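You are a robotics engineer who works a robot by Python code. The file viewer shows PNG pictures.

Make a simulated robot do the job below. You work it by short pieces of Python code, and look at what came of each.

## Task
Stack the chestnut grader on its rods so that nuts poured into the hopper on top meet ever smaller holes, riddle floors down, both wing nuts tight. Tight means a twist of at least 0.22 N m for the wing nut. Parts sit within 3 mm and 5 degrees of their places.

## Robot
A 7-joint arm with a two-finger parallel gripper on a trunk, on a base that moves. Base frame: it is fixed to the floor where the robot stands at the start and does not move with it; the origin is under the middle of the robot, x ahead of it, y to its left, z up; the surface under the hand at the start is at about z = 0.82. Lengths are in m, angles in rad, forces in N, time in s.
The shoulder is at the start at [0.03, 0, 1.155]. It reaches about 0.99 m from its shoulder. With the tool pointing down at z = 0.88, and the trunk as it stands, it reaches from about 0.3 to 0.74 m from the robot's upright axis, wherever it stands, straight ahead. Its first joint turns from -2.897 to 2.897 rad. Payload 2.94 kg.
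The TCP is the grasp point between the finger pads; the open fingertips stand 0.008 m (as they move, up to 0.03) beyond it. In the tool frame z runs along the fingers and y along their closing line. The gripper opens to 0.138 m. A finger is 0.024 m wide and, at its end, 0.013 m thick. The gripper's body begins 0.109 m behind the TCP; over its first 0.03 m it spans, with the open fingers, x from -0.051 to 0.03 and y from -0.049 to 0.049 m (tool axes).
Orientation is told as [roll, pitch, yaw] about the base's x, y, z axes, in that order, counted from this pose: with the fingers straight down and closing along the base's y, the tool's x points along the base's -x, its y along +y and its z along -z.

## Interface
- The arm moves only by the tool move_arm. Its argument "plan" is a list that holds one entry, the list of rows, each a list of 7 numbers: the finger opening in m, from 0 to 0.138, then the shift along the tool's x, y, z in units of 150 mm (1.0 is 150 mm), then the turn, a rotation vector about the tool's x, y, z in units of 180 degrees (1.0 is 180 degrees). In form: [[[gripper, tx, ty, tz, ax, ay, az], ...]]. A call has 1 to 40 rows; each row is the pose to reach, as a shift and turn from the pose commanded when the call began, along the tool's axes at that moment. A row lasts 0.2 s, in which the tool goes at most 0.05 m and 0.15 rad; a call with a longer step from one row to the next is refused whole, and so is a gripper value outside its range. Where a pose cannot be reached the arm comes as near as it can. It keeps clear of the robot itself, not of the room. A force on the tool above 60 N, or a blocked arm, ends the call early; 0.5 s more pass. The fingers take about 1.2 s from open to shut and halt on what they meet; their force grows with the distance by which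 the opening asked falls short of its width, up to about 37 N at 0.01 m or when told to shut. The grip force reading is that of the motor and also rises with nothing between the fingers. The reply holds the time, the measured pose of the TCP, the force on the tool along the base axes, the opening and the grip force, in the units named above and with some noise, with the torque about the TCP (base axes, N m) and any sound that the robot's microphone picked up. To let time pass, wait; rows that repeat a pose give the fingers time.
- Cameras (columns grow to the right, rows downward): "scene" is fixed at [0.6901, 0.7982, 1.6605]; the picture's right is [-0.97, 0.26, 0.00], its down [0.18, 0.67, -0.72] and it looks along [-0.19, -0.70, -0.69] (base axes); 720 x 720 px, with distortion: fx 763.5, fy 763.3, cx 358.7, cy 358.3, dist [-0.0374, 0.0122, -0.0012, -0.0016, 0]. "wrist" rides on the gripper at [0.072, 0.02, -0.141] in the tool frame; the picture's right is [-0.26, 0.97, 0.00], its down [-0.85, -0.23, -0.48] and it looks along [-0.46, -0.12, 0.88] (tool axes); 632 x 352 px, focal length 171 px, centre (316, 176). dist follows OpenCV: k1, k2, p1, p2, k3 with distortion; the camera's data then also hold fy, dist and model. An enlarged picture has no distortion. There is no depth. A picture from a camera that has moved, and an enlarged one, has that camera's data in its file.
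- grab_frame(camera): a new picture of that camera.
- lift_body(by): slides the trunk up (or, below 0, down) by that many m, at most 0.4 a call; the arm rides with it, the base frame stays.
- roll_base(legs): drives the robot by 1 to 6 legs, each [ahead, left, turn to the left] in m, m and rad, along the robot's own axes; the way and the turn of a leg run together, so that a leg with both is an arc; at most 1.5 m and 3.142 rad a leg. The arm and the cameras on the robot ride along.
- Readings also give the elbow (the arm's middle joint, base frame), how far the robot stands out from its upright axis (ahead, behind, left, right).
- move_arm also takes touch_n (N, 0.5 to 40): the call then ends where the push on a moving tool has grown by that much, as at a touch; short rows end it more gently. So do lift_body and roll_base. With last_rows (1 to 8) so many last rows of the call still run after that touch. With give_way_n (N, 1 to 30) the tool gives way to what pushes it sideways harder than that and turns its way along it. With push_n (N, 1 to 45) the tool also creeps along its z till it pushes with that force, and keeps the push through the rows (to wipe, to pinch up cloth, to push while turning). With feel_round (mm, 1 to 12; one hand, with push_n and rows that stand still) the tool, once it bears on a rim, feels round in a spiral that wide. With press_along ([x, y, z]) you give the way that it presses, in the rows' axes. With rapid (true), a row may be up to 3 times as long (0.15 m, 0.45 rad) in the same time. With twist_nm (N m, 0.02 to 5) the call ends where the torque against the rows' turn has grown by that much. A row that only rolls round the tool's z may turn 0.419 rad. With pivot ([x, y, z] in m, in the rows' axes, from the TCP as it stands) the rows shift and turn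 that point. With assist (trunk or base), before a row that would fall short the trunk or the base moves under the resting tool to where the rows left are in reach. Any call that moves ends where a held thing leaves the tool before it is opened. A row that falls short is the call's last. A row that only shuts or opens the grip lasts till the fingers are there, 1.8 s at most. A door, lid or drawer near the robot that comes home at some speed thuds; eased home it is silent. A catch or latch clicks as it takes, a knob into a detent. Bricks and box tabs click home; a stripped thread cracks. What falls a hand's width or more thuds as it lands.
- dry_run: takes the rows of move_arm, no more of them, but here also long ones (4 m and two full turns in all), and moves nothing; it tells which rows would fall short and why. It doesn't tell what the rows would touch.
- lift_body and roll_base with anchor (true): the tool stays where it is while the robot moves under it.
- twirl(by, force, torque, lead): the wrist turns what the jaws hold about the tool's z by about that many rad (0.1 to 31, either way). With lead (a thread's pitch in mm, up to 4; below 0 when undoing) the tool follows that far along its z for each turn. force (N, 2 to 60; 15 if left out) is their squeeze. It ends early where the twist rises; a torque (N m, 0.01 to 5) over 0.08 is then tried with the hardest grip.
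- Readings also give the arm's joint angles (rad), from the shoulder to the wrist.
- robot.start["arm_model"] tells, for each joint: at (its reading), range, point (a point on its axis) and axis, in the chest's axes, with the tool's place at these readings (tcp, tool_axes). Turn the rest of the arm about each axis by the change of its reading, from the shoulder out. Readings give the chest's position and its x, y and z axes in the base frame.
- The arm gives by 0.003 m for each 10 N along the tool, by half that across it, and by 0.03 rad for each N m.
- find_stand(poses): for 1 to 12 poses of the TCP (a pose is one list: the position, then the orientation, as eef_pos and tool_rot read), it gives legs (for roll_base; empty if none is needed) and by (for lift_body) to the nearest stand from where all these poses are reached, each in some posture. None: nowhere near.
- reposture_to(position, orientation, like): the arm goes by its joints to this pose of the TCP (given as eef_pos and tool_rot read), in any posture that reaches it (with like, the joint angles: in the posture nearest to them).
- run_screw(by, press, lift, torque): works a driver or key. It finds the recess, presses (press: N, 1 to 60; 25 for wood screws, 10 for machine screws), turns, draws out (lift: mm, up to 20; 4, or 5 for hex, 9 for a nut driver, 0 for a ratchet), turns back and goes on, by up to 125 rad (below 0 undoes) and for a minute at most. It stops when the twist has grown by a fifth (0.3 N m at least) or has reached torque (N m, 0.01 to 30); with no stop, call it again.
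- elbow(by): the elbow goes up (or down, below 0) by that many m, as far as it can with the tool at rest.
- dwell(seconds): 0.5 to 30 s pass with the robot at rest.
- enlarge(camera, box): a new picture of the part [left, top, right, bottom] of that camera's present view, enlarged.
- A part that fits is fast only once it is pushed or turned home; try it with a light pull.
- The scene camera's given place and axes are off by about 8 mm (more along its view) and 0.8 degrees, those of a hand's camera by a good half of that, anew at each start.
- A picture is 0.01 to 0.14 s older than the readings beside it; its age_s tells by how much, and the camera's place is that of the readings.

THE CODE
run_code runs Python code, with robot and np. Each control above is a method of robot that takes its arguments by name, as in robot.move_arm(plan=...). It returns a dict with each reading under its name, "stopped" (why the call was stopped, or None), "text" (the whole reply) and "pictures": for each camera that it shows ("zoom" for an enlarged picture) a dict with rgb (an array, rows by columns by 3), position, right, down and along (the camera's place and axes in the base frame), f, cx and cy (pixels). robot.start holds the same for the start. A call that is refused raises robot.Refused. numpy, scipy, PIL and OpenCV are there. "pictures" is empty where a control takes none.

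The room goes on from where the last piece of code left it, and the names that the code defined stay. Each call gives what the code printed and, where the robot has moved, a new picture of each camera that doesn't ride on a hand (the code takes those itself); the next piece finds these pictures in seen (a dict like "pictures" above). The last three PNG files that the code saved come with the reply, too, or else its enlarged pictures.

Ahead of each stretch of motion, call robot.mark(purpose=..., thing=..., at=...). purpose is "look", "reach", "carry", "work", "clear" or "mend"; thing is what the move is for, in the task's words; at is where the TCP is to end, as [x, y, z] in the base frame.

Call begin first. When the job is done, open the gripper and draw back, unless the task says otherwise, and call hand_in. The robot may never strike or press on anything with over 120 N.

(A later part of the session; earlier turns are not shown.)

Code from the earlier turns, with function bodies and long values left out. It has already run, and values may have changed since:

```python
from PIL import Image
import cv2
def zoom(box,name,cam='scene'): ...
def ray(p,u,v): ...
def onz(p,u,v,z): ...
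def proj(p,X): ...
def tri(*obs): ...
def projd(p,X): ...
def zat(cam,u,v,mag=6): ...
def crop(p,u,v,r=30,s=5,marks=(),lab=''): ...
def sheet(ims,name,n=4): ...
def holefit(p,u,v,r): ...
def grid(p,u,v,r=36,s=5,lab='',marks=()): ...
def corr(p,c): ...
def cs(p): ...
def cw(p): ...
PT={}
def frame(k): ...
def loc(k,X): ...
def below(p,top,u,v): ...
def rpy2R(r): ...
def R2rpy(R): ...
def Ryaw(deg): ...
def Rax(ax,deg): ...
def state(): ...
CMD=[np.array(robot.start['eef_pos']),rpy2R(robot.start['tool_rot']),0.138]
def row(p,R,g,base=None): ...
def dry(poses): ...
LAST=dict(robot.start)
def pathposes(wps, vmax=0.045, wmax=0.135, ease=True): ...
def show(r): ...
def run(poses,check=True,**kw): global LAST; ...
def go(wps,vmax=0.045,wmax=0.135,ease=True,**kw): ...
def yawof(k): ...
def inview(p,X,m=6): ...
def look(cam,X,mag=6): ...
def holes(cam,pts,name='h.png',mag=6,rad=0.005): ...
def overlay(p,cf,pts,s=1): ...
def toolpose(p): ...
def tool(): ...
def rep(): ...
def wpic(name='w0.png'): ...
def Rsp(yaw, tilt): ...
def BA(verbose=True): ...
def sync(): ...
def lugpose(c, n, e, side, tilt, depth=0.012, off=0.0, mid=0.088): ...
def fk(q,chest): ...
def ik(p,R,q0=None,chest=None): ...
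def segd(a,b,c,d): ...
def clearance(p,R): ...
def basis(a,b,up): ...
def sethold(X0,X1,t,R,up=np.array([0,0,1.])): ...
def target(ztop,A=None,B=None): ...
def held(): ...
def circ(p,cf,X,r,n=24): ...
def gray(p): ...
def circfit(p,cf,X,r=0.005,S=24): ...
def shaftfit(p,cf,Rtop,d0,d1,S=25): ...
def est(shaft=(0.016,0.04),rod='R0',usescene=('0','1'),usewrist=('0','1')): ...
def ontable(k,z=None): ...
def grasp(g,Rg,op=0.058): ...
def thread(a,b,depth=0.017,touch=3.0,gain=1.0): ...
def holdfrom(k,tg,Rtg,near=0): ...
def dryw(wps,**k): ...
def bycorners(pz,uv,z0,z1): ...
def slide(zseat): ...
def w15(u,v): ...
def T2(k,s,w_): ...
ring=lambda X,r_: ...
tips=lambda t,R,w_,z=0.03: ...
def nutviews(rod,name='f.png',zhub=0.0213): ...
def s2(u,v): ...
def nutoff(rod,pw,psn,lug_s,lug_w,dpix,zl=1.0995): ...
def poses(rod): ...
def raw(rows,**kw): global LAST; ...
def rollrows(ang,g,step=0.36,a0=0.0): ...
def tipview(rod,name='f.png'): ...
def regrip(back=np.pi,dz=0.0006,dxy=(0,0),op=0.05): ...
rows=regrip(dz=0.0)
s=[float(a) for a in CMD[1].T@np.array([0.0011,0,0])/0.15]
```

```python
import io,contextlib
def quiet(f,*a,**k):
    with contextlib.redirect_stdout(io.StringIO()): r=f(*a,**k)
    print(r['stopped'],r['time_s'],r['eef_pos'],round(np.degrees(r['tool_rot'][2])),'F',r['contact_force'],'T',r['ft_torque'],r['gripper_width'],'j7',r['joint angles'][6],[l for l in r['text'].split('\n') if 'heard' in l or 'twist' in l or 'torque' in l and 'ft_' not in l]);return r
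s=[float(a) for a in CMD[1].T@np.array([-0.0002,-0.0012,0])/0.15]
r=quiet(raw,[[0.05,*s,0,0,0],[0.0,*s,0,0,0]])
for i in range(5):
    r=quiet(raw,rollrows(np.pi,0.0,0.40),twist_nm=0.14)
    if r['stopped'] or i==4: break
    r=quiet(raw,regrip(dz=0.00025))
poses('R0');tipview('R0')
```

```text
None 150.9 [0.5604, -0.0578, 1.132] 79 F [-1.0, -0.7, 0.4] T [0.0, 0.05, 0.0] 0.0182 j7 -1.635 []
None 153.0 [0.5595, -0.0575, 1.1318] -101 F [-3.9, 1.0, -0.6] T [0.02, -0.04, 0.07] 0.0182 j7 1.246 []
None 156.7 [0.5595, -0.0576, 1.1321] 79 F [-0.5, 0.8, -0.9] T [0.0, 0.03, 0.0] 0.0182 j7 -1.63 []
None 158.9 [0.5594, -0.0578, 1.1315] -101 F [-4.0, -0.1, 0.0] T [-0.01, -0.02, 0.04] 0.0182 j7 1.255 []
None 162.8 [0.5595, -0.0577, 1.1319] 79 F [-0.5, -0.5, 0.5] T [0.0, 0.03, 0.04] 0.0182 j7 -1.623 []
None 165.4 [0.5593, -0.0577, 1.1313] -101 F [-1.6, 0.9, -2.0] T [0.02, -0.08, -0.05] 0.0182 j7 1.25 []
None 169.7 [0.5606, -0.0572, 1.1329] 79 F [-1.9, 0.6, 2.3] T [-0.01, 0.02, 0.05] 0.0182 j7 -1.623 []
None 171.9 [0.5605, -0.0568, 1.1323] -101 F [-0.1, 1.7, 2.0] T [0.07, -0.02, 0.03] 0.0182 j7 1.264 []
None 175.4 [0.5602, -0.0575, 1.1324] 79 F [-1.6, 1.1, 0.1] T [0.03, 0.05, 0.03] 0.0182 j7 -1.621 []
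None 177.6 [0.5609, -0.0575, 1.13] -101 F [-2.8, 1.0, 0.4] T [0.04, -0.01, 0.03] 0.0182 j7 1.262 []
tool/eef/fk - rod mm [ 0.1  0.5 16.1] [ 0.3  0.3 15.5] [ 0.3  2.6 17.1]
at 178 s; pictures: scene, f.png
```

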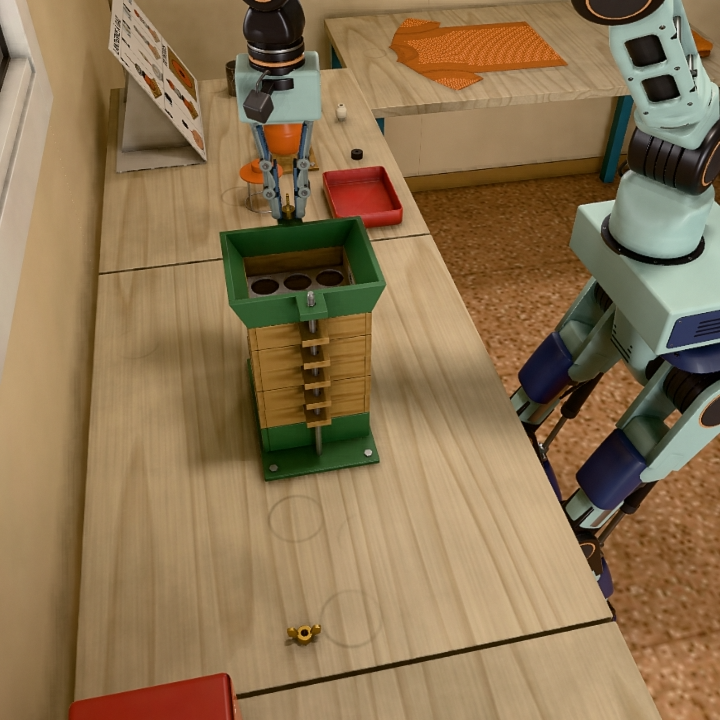

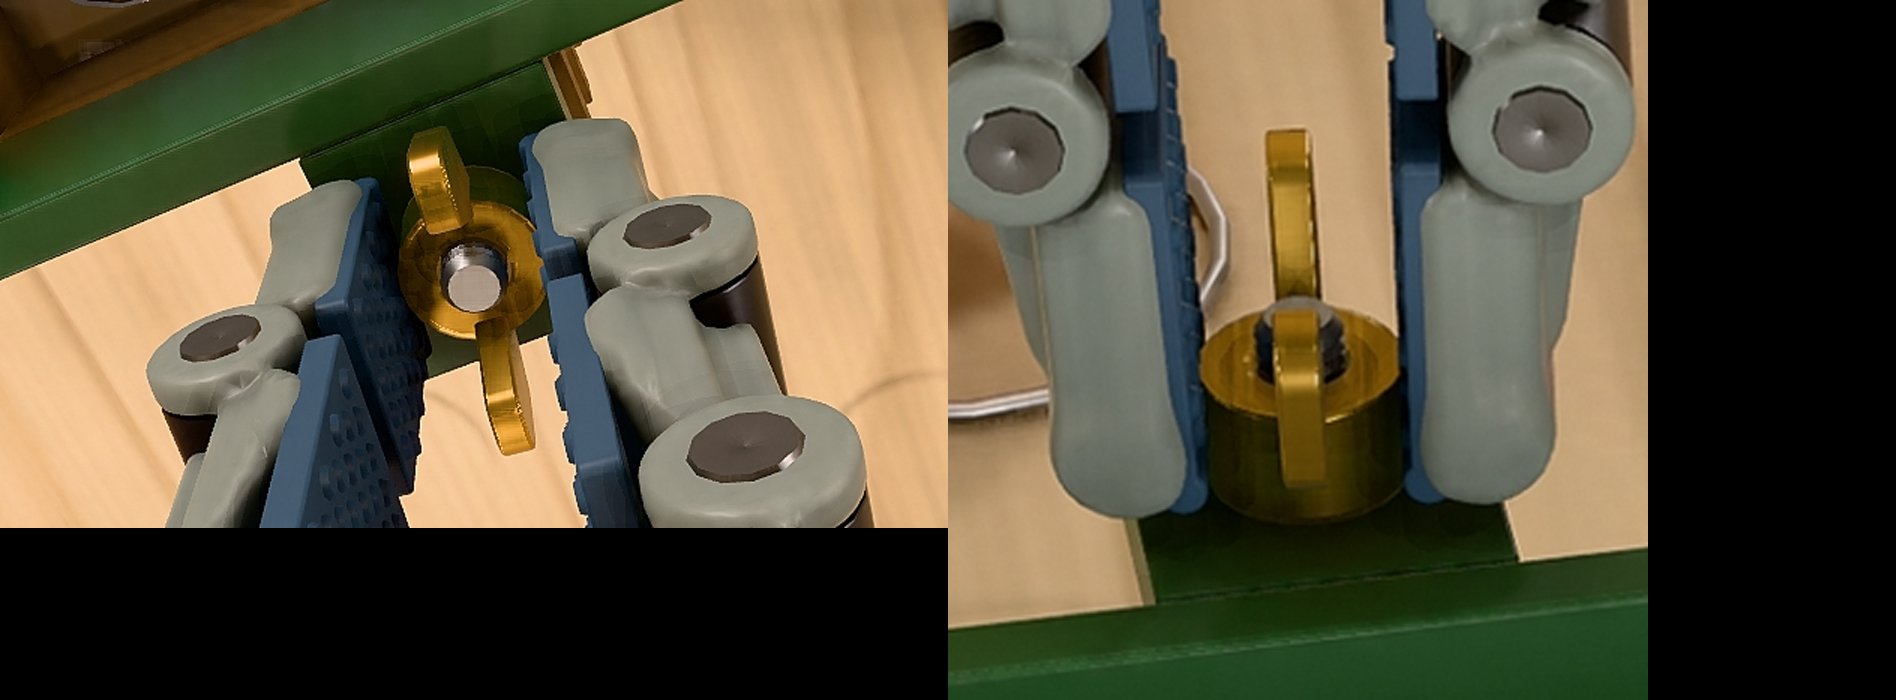

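```python
for i in range(3):
    r=quiet(raw,regrip(dz=0.0,dxy=(-0.0004,0) if i==0 else (0,0)))
    r=quiet(raw,rollrows(np.pi,0.0,0.25 if i==0 else 0.14),twist_nm=0.2 if i==0 else 0.3)
    if r['stopped']: break
print(r['text']);poses('R0');tipview('R0')
```

```text
None 181.3 [0.5609, -0.0575, 1.13] 79 F [-2.3, 1.0, -0.2] T [0.01, 0.0, 0.0] 0.0182 j7 -1.621 []
None 184.7 [0.5596, -0.0566, 1.1295] -101 F [-1.3, 0.3, -2.6] T [-0.03, -0.09, -0.05] 0.0182 j7 1.258 []
None 188.5 [0.5597, -0.0559, 1.1312] 79 F [-0.6, 1.3, 0.0] T [-0.01, -0.01, -0.02] 0.0182 j7 -1.621 []
stopped in row 12: the torque grew by the amount asked; the commanded pose is now the measured one 192.8 [0.5602, -0.056, 1.1311] -4 F [-0.2, 0.7, -0.5] T [0.0, 0.05, -0.1] 0.0166 j7 -0.267 ['stopped in row 12: the torque grew by the amount asked; the commanded pose is now the measured one']
time_s: 192.8
eef_pos: [0.5602, -0.056, 1.1311]
tool_rot: [0.003, -0.001, -0.075]
contact_force: [-0.2, 0.7, -0.5]
ft_torque: [0.0, 0.05, -0.1]
gripper_width: 0.0166
grasp_force: 37.0
joint angles: [-0.337, 0.525, -0.668, 1.393, 0.33, 1.333, -0.267]
elbow: [0.2287, 0.0474, 1.4545]
joints allow a turn about the tool's z of: [3.665, -2.967]
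trunk travel left (down, up): [-0.377, 0.076]
robot x, y, heading: [-0.0007, 0.0009, 0.004]
stands out: [0.613, 0.283, 0.283, 0.283]
chest position: [-0.0005, -0.0011, 1.1557]
chest axes: [[1.0, 0.0, 0.0], [0.0, 1.0, 0.0], [0.0, 0.0, 1.0]]
stopped in row 12: the torque grew by the amount asked; the commanded pose is now the measured one
tool/eef/fk - rod mm [-1.5 -0.1 17.1] [-0.4  1.8 16.6] [ 0.3 -0.8 16.8]
at 193 s; pictures: scene, f.png
```

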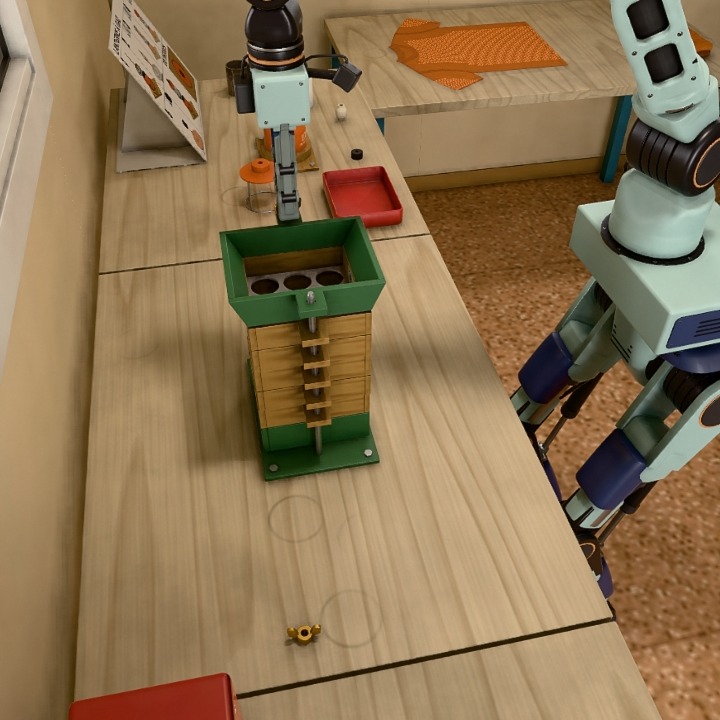

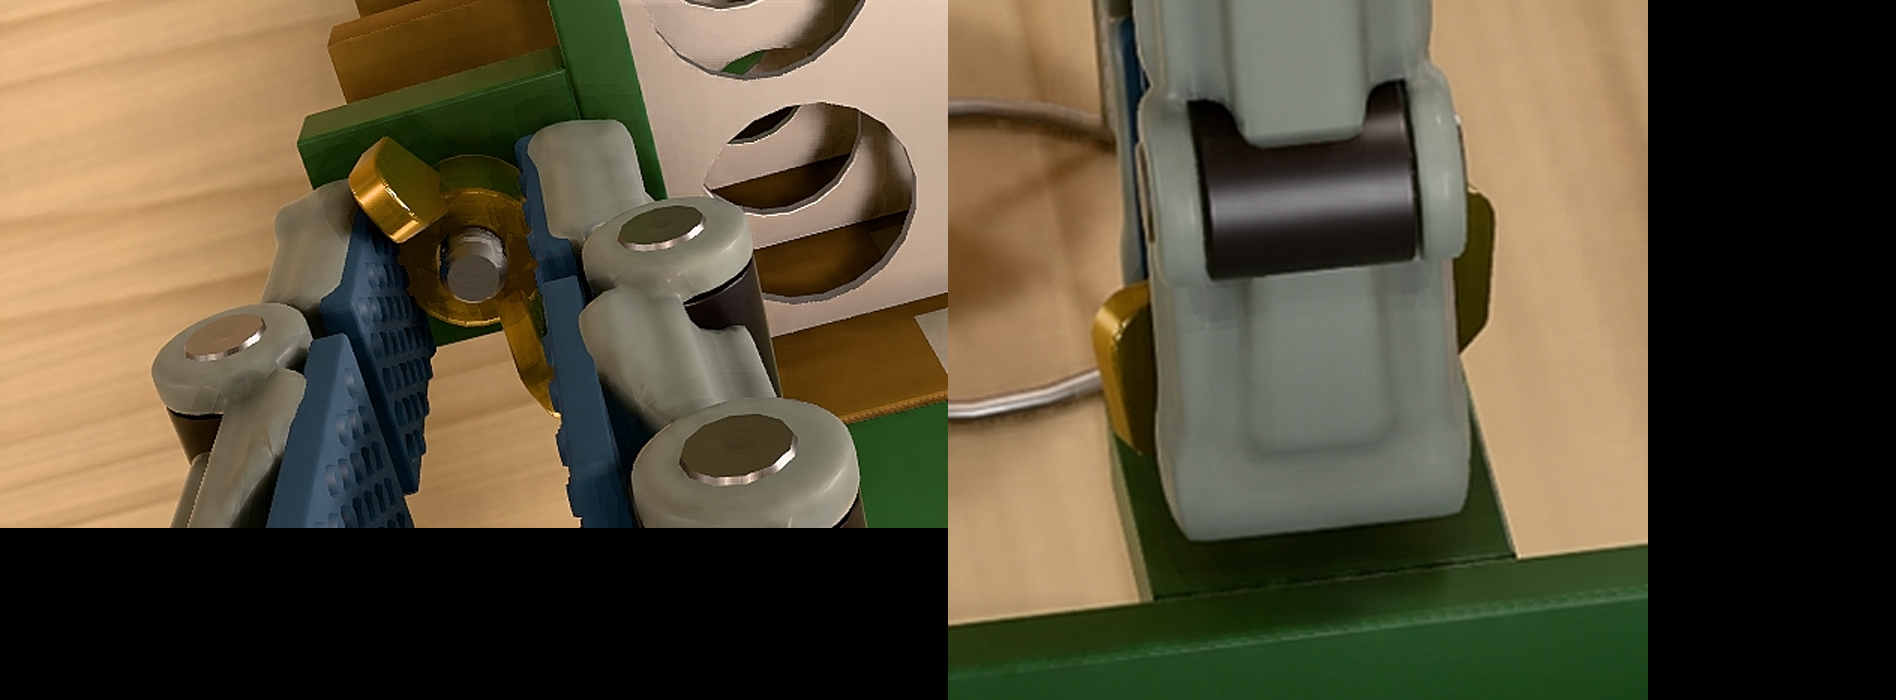

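```python
pz=zoom([215,165,405,355],'zd.png');pz2=zoom([240,270,380,410],'zc.png')
p,u,v=look('scene',PT['R1']-[0,0,0.016],6)
Image.fromarray(overlay(p,cs,ring(PT['R1']-[0,0,.0167],.005))).save('g.png')
```

```text
at 193 s; pictures: zd.png, zc.png, g.png
```

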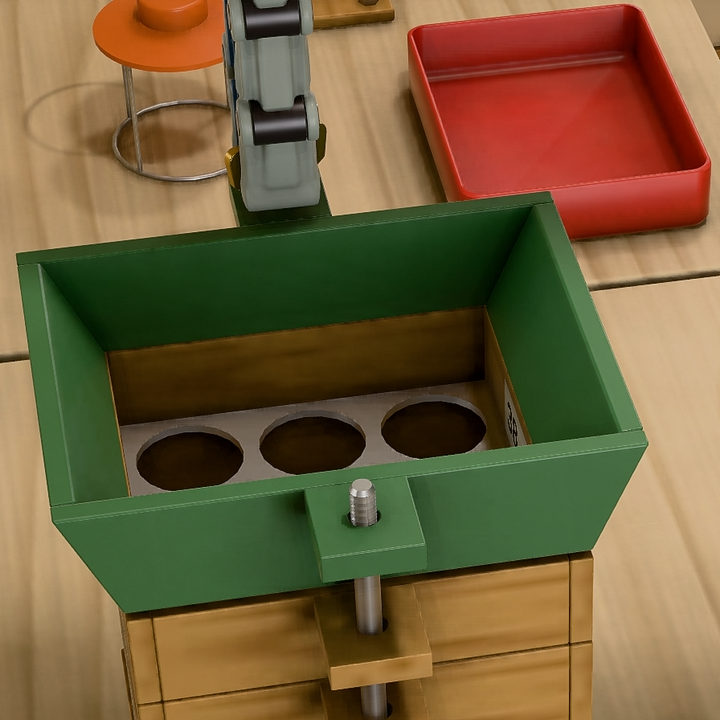

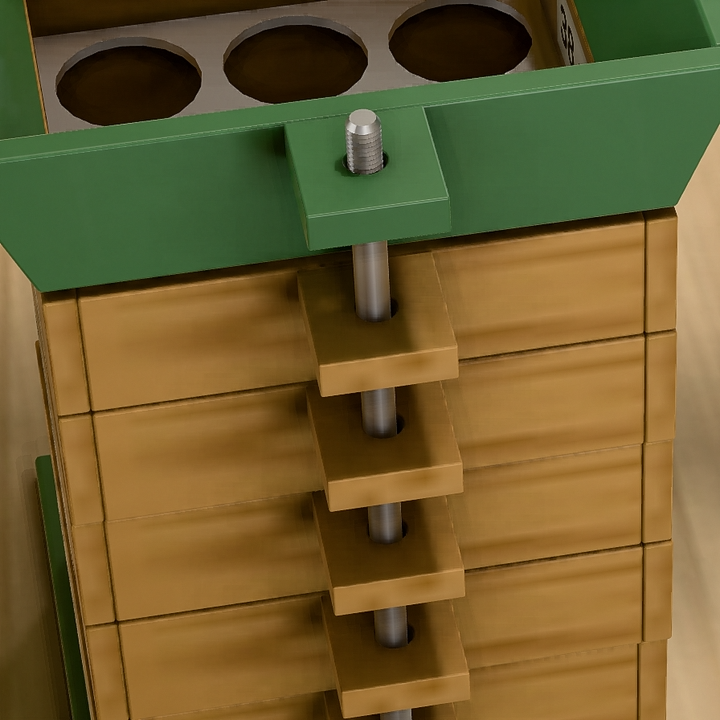

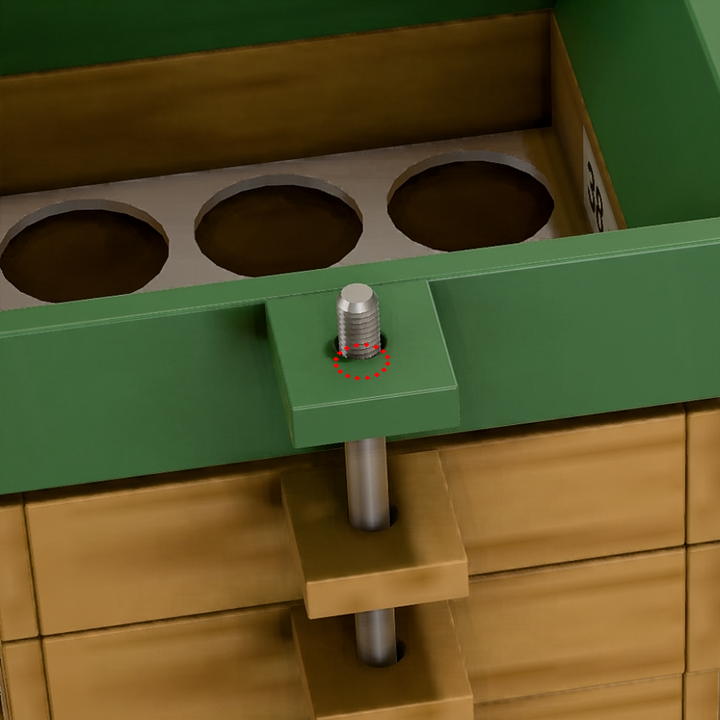

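```python
r=quiet(raw,rollrows(0.05,0.0,0.0125)+[[0.0,0,0,0,0,0,0.05/np.pi]],twist_nm=0.5)
tipview('R0')
```

```text
None 195.1 [0.5604, -0.0574, 1.1313] -6 F [-0.2, 0.4, 0.1] T [0.01, -0.03, 0.19] 0.0166 j7 -0.232 []
at 195 s; pictures: scene, f.png
```

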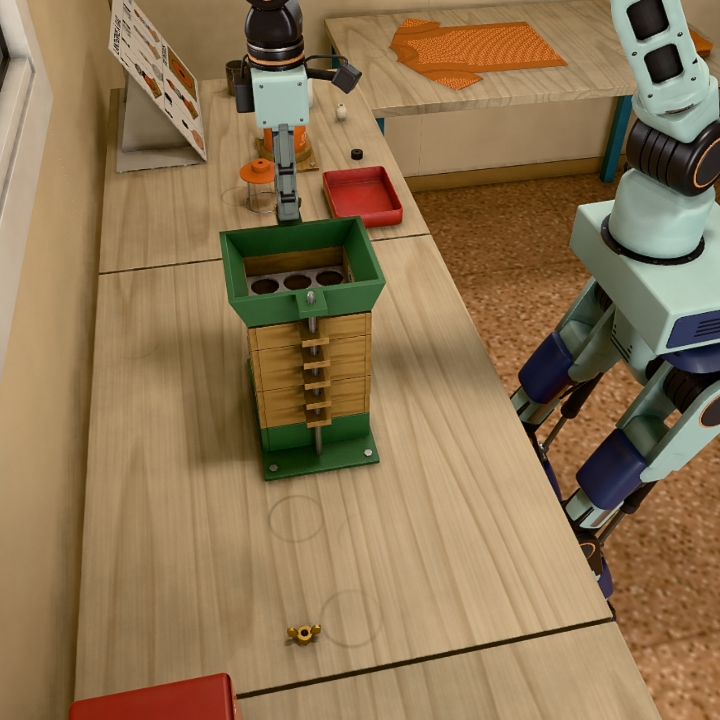

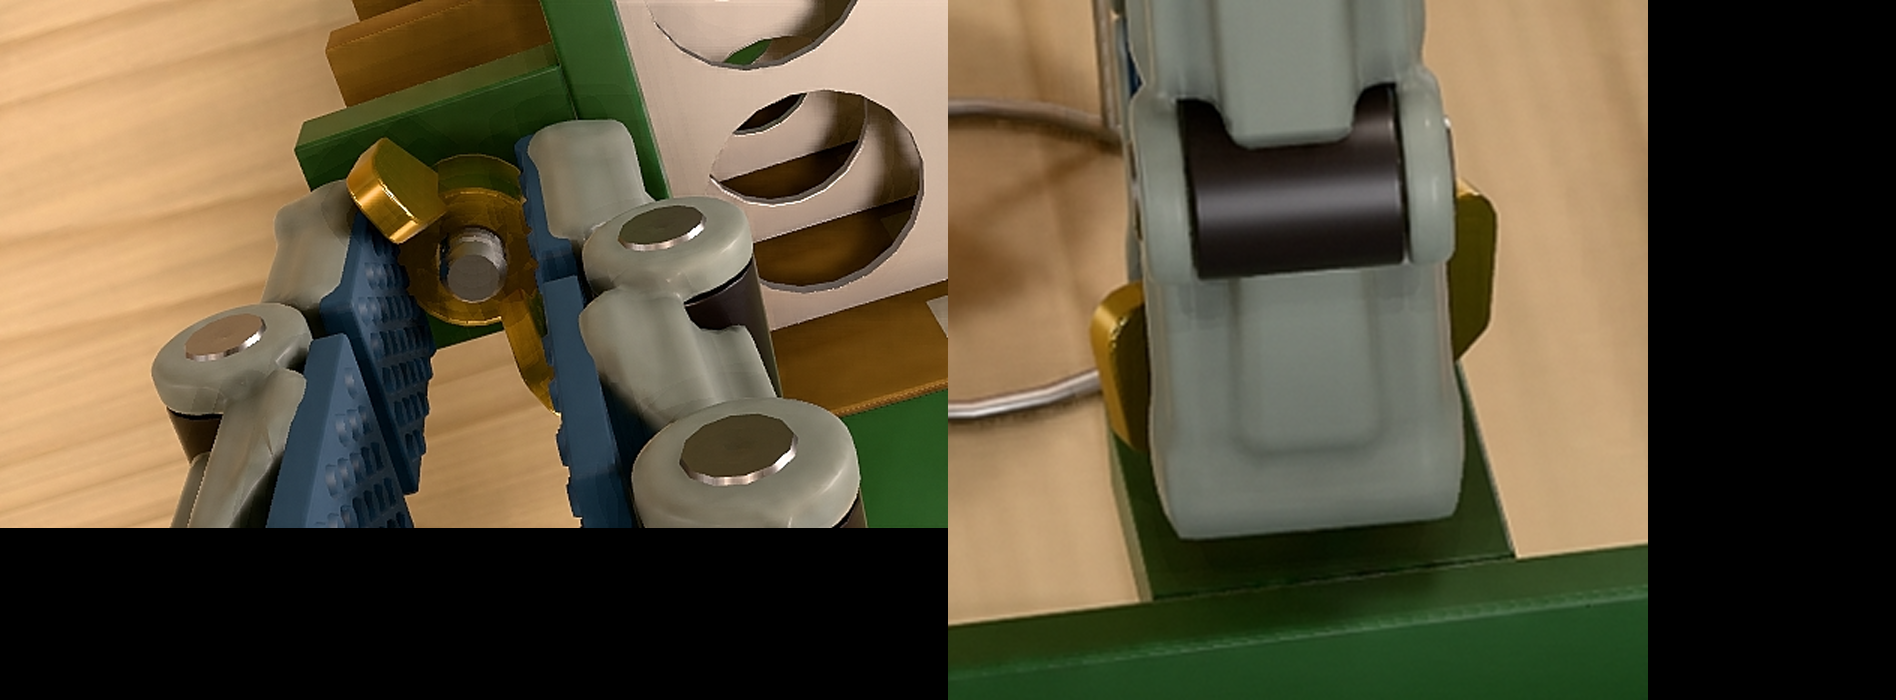

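```python
def wingang(rod):
    p,u,v=look('scene',PT[rod]-[0,0,0.004],6);return p['rgb'][220:500,220:500]
ims=[wingang('R0')]
for i in range(4):
    r=quiet(raw,rollrows(0.05,0.0,0.0167),twist_nm=0.25);ims.append(wingang('R0'))
    if r['stopped'] or r['ft_torque'][2]>0.32: break
sheet([cv2.resize(a,None,fx=1.4,fy=1.4,interpolation=cv2.INTER_CUBIC) for a in ims],'g.png',5);tipview('R0')
```

```text
None 196.2 [0.5603, -0.0574, 1.1313] -9 F [0.6, 0.4, 2.3] T [0.04, 0.02, 0.33] 0.0166 j7 -0.192 []
at 196 s; pictures: scene, g.png, f.png
```

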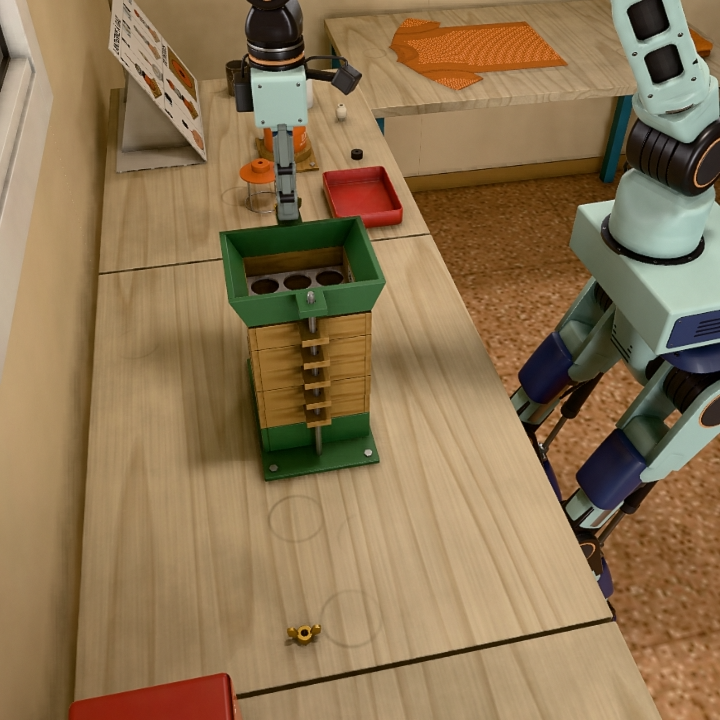

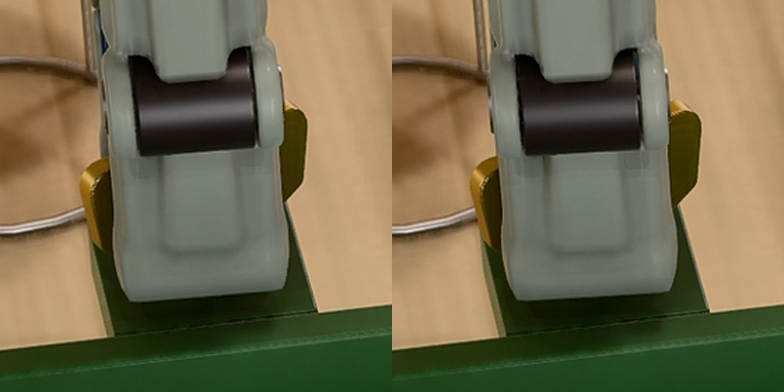

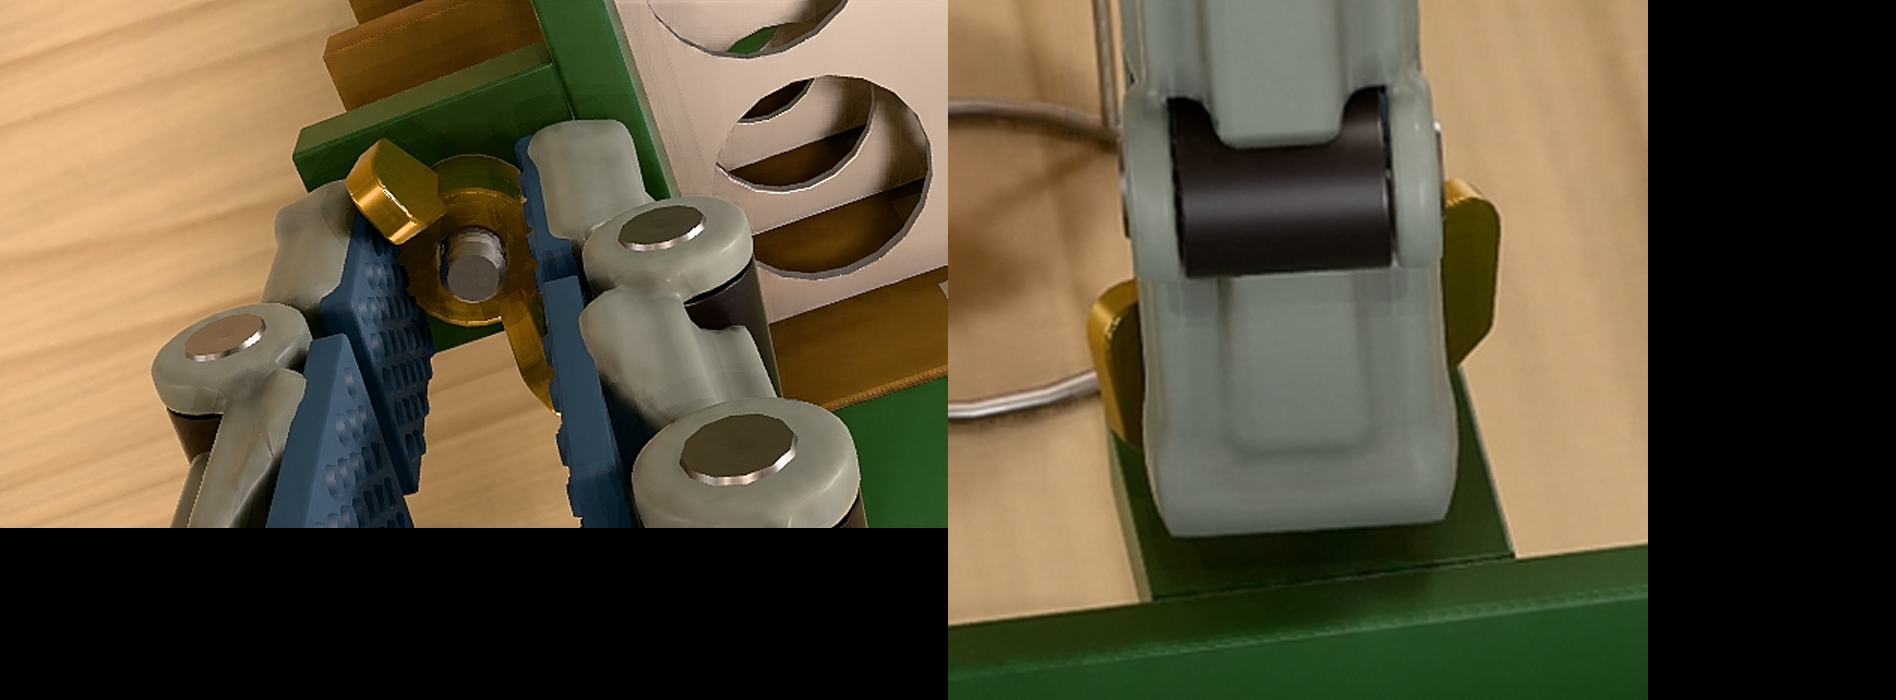

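```python
r=robot.dwell(seconds=0.6);print(r['ft_torque'],r['contact_force']);ims=[wingang('R0')]
robot.mark(purpose='clear',thing='wing nut',at=(CMD[0]+[0,0,0.05]).tolist())
r=quiet(raw,[[0.046,0,0,0,0,0,0]]);ims.append(wingang('R0'))
sheet([cv2.resize(a,None,fx=2.5,fy=2.5,interpolation=cv2.INTER_CUBIC) for a in ims],'g.png',5);tipview('R0')
N2=np.array([0.6461,0.3802,0.8313]);Rn2=Ryaw(-7.3);gN2=np.array([N2[0],N2[1],0.8528])
print(robot.find_stand(poses=[[*gN2.tolist(),*R2rpy(Rn2).tolist()],[*(gN2+[0,0,0.06]).tolist(),*R2rpy(Rn2).tolist()],[*(PT['R1']+[0,0,.03]).tolist(),0,0,1.4],[*(PT['R0']+[0,0,.03]).tolist(),0,0,0]])['text'])
dry([(np.array([0.6,0.3,1.0]),Rn2),(gN2,Rn2)]);
```

```text
[-0.01, 0.02, 0.27] [0.5, -1.0, 3.0]
None 197.6 [0.5589, -0.0573, 1.1311] -10 F [0.2, 0.9, 0.2] T [0.03, -0.01, -0.01] 0.0461 j7 -0.18 []
legs: [[0.075, 0.15, 0.0]]
by: 0.0
would fall short: row 2 (row 2: the arm is stretched; short by 0.022 m and 0.0 rad; no clear posture reaches the last pose from here; it does with the base 0.1 m ahead and 0.0 to the left; it does with the tool turned by [0.157, -0.209, 0.0] rad about the base axes; with assist the robot looks for a place from which the rows are in reach)
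at 198 s; pictures: scene, g.png, f.png
```

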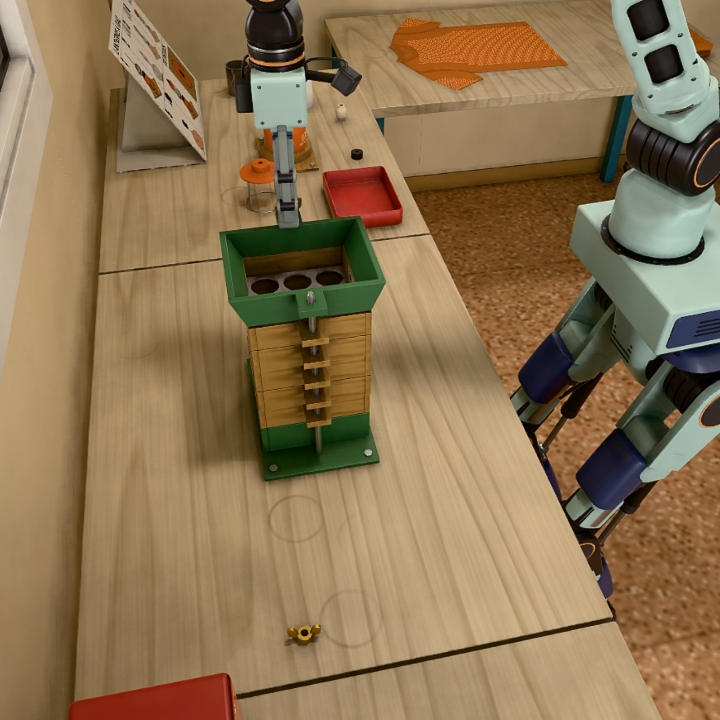

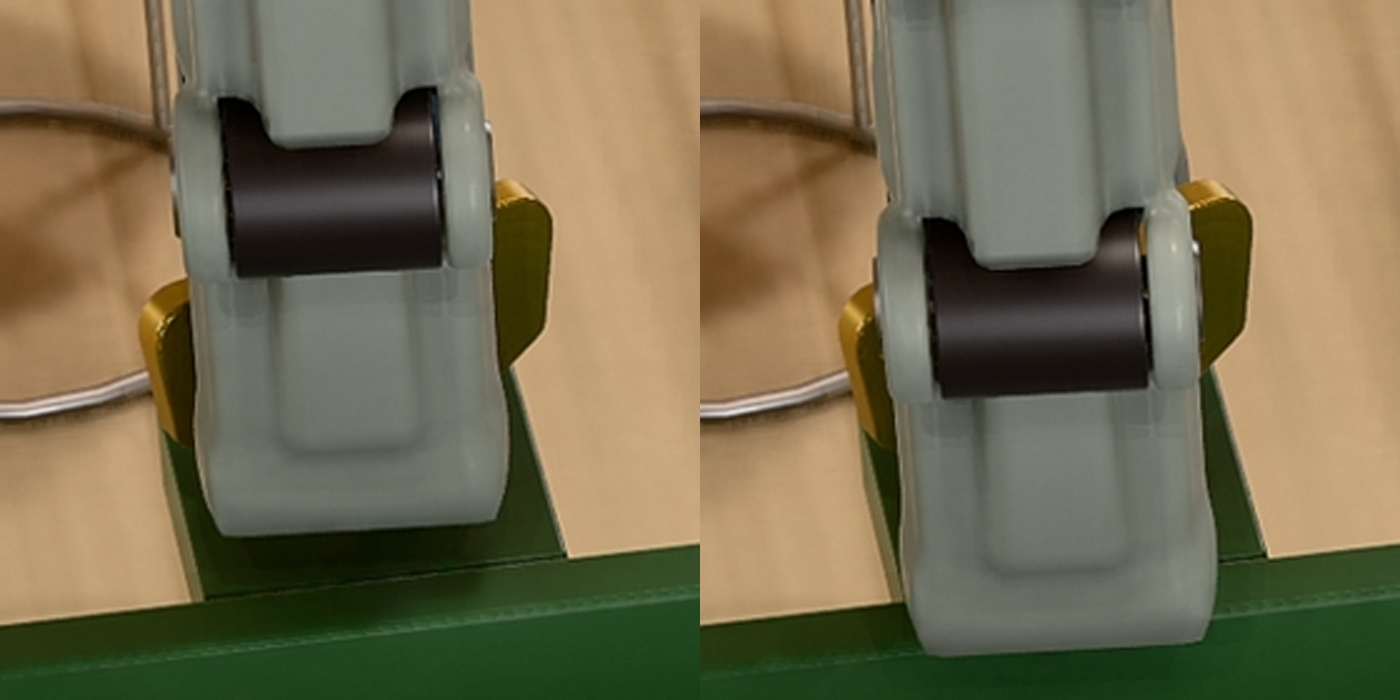

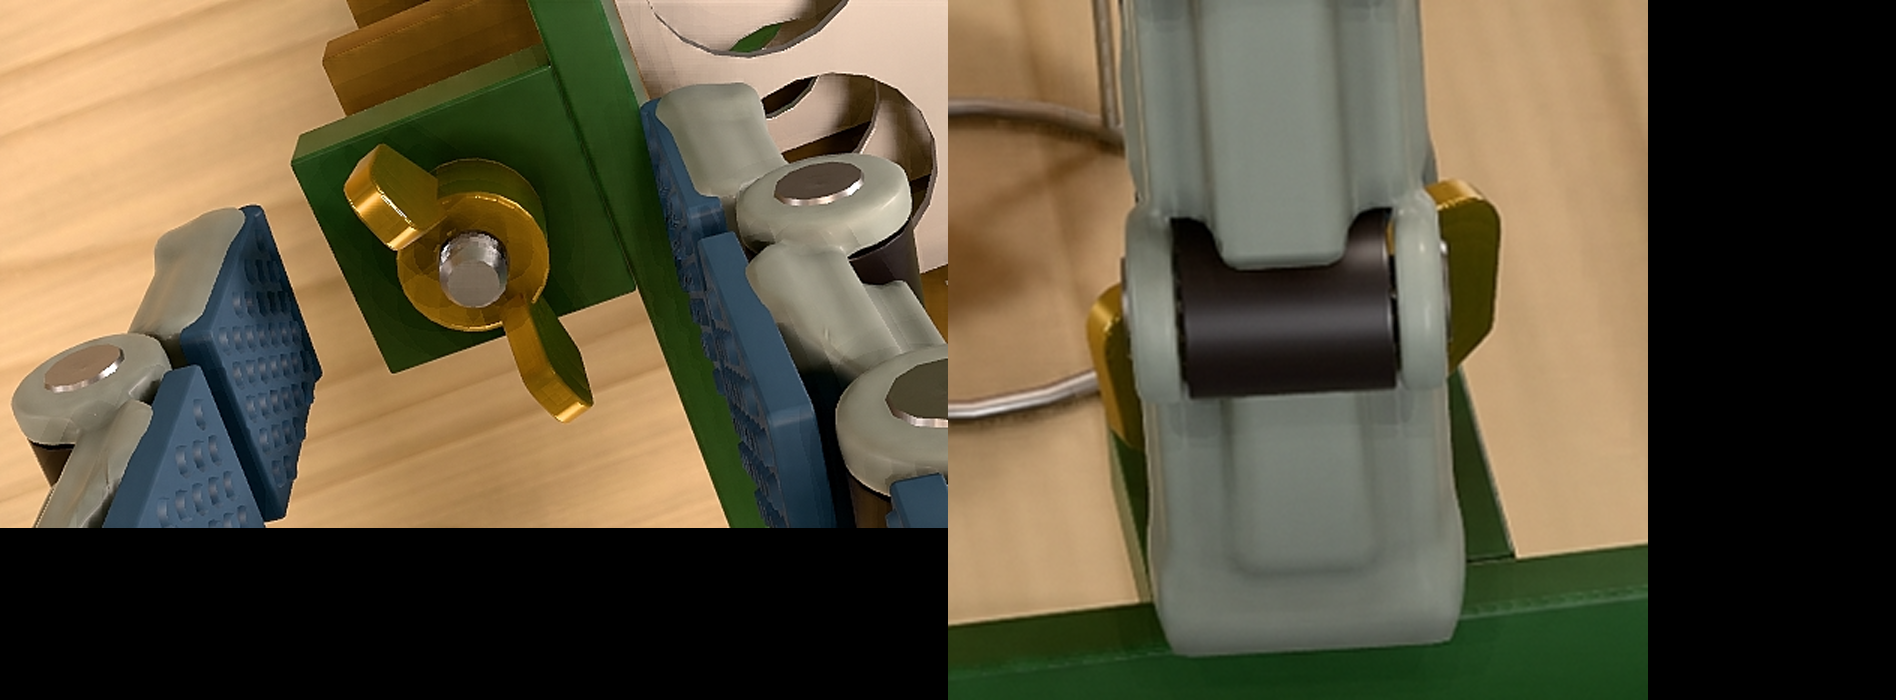

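```python
robot.mark(purpose='work',thing='wing nut',at=CMD[0].tolist())
r=quiet(raw,[[0.0,0,0,0,0,0,0]]+rollrows(0.04,0.0,0.0167),twist_nm=0.5);ims=[wingang('R0')]
for i in range(4):
    if r['stopped'] or r['ft_torque'][2]>0.37: break
    r=quiet(raw,rollrows(0.045,0.0,0.0167),twist_nm=0.25);ims.append(wingang('R0'))
sheet([cv2.resize(a,None,fx=1.4,fy=1.4,interpolation=cv2.INTER_CUBIC) for a in ims],'g.png',5);tipview('R0')
pz=zoom([215,165,405,355],'zd.png')
```

```text
None 199.2 [0.559, -0.0573, 1.1311] -11 F [0.5, 0.0, -0.7] T [0.01, -0.02, 0.33] 0.0163 j7 -0.155 []
None 200.0 [0.559, -0.0573, 1.1311] -14 F [-0.5, 0.1, -0.1] T [0.02, 0.04, 0.36] 0.0163 j7 -0.113 []
None 201.0 [0.5589, -0.0574, 1.1311] -16 F [-0.3, 0.6, 0.5] T [-0.03, -0.04, 0.39] 0.0163 j7 -0.07 []
at 201 s; pictures: scene, g.png, f.png, zd.png
```

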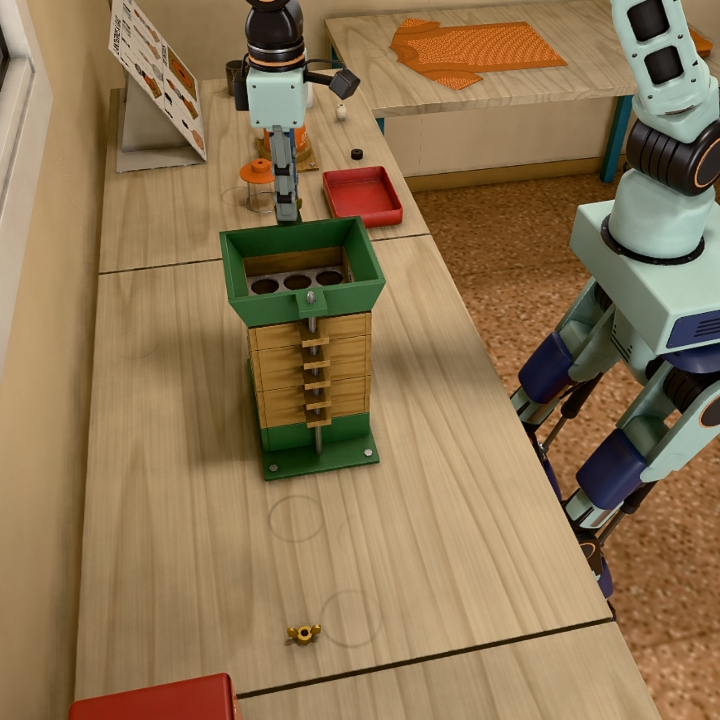

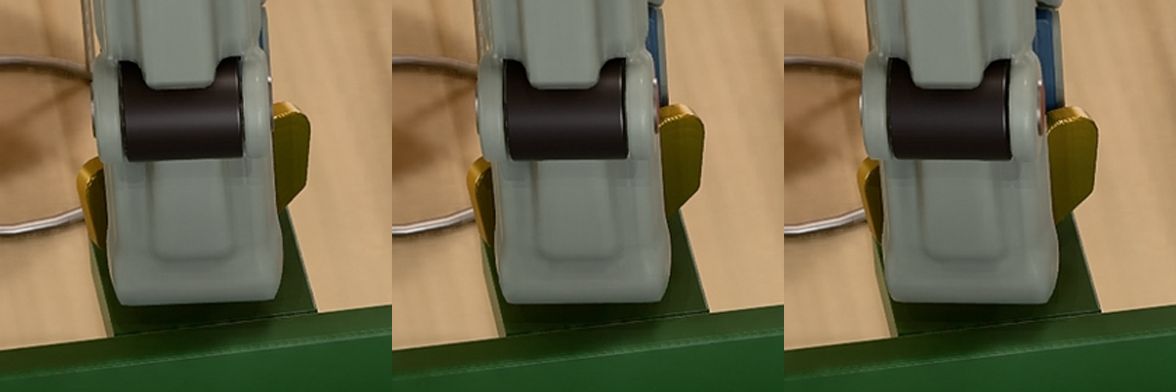

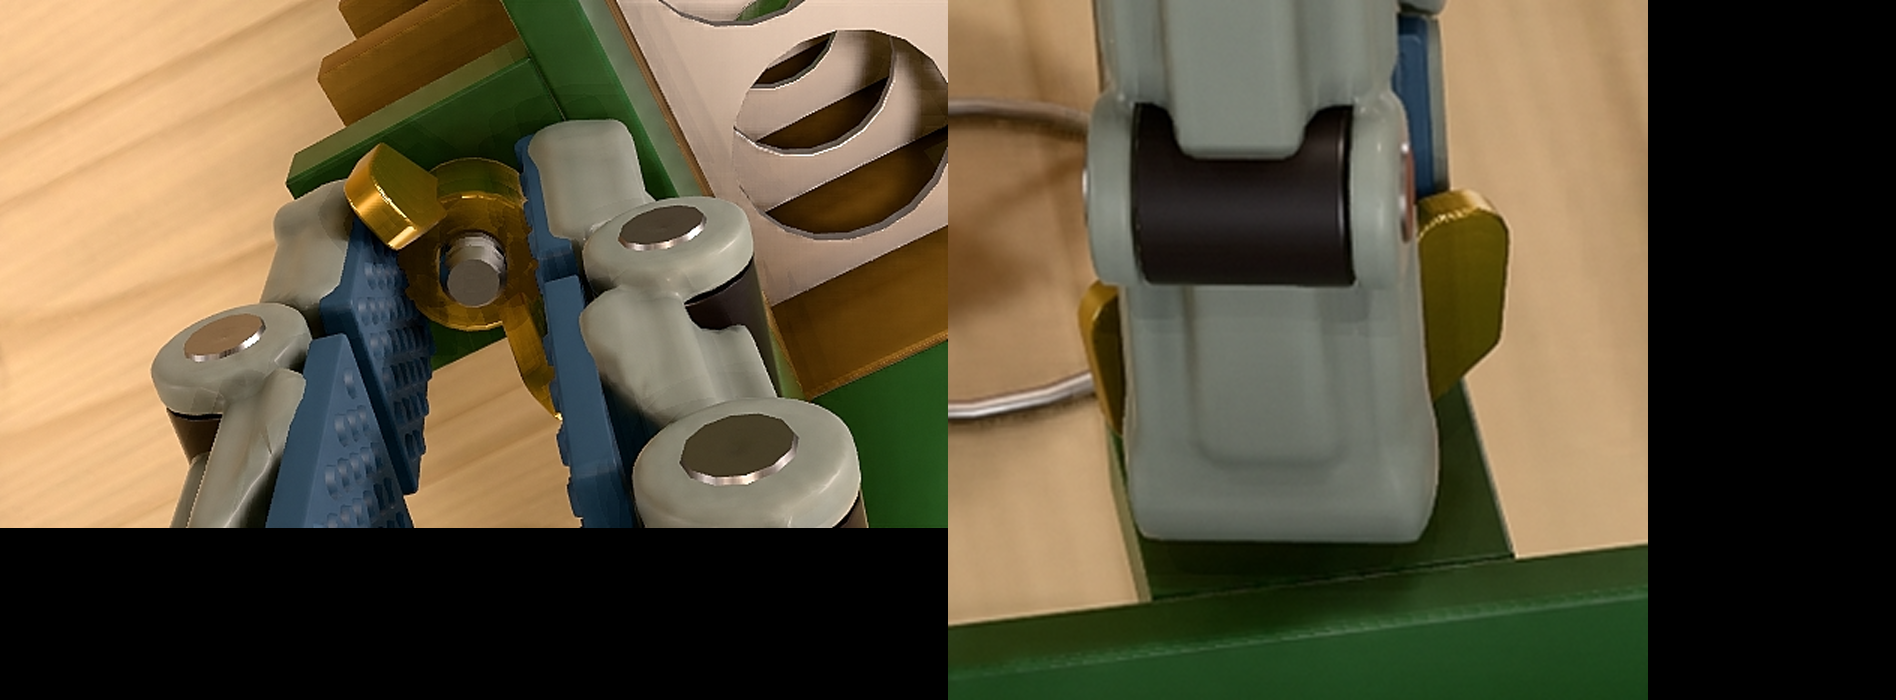

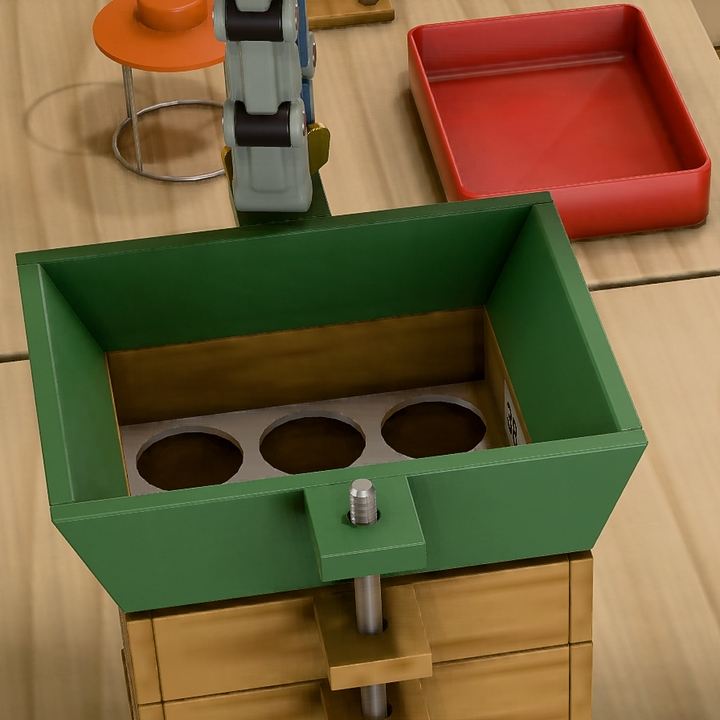

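```python
robot.mark(purpose='clear',thing='wing nut',at=(CMD[0]+[0,0,0.045]).tolist())
r=quiet(raw,[[0.042,0,0,0,0,0,0]])
t0=CMD[0].copy();Rh=CMD[1].copy()
Rn2=Rsp(-7.3,10)
# hub's contact point (4 mm under its top) is to lie on the tool's axis; lowest tip corner 2 mm over the table
gN2=np.array([N2[0],N2[1],0.8273])-0.0268*Rn2[:,2];print(gN2,[ (gN2+Rn2@[x,0,0.03])[2] for x in(-.012,0,.012)])
wps=[(t0+[0,0,0.045],Rh,0.042),(np.array([0.565,0.16,1.182]),Rsp(-10,4),0.036),(np.array([0.61,0.33,1.04]),Rn2,0.036),(gN2+[-0.003,-0.002,0.08],Rn2,0.036),(gN2+[0,0,0.032],Rn2,0.036)]
ps=pathposes(wps,vmax=0.042)
print(robot.dry_run(plan=[[row(*a) for a in ps+[(gN2,Rn2,0.036)]]])['text']);print(np.array([p[0] for p in ps]))
robot.mark(purpose='reach',thing='wing nut',at=gN2.tolist())
r=run(ps);t,R=rep();wpic()
pw,u,v=look('wrist',N2,5);psn,u2,v2=look('scene',N2+[0,0,0.01],6)
sheet([overlay(pw,cw,ring(N2,.009)+tips(t,R,.036),1.5),overlay(psn,cs,ring(N2,.009)+tips(t,R,.036))],'f.png')
```

```text
None 201.8 [0.5589, -0.0574, 1.1311] -17 F [-0.1, -0.1, 0.3] T [0.02, 0.0, 0.03] 0.0418 j7 -0.061 []
[0.6415 0.3808 0.8537] [np.float64(0.8262323933223641), np.float64(0.824148615190361), np.float64(0.8220648370583578)]
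every row is in reach
[[ 0.5619 -0.058   1.1527]
 [ 0.562  -0.0415  1.1783]
 [ 0.5624 -0.0016  1.1801]
 [ 0.5629  0.0383  1.181 ]
 [ 0.5634  0.0782  1.1815]
 [ 0.564   0.1182  1.1819]
 [ 0.5649  0.1581  1.182 ]
 [ 0.5685  0.1966  1.1736]
 [ 0.5753  0.2302  1.1533]
 [ 0.5835  0.2595  1.1275]
 [ 0.5924  0.2858  1.0988]
 [ 0.6016  0.3099  1.0683]
 [ 0.611   0.3323  1.0366]
 [ 0.6216  0.3531  1.0042]
 [ 0.6319  0.3702  0.9696]
 [ 0.6387  0.3789  0.9315]
 [ 0.6411  0.3806  0.8997]
 [ 0.6415  0.3808  0.8857]]
{'stopped': None, 'time_s': 205.9, 'eef_pos': [0.6417, 0.3821, 0.8859], 'tool_rot': [-0.001, -0.169, -0.135], 'contact_force': [0.2, -0.9, -0.3], 'ft_torque': [0.02, -0.02, -0.02], 'gripper_width': 0.036, 'grasp_force': 0.0, 'joint angles': [-0.766, 1.248, -0.482, 0.742, 0.384, 1.089, 0.604], 'elbow': [0.2927, 0.2313, 1.2428]}
    ["joints allow a turn about the tool's z of: [2.618, -3.84]", 'robot x, y, heading: [-0.0007, 0.0009, 0.004]', 'chest position: [-0.0005, -0.0011, 1.1554]']
    meas-cmd [0.0002 0.0013 0.0002] [-0.0003  0.0056 -0.0078]
tool [0.6422 0.3816 0.8855] [ 0.055  -9.6442 -7.8353] err [ 0.0007  0.0008 -0.0002] [ 0.1006  0.3456 -0.5259]
at 206 s; pictures: scene, w0.png, f.png
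```

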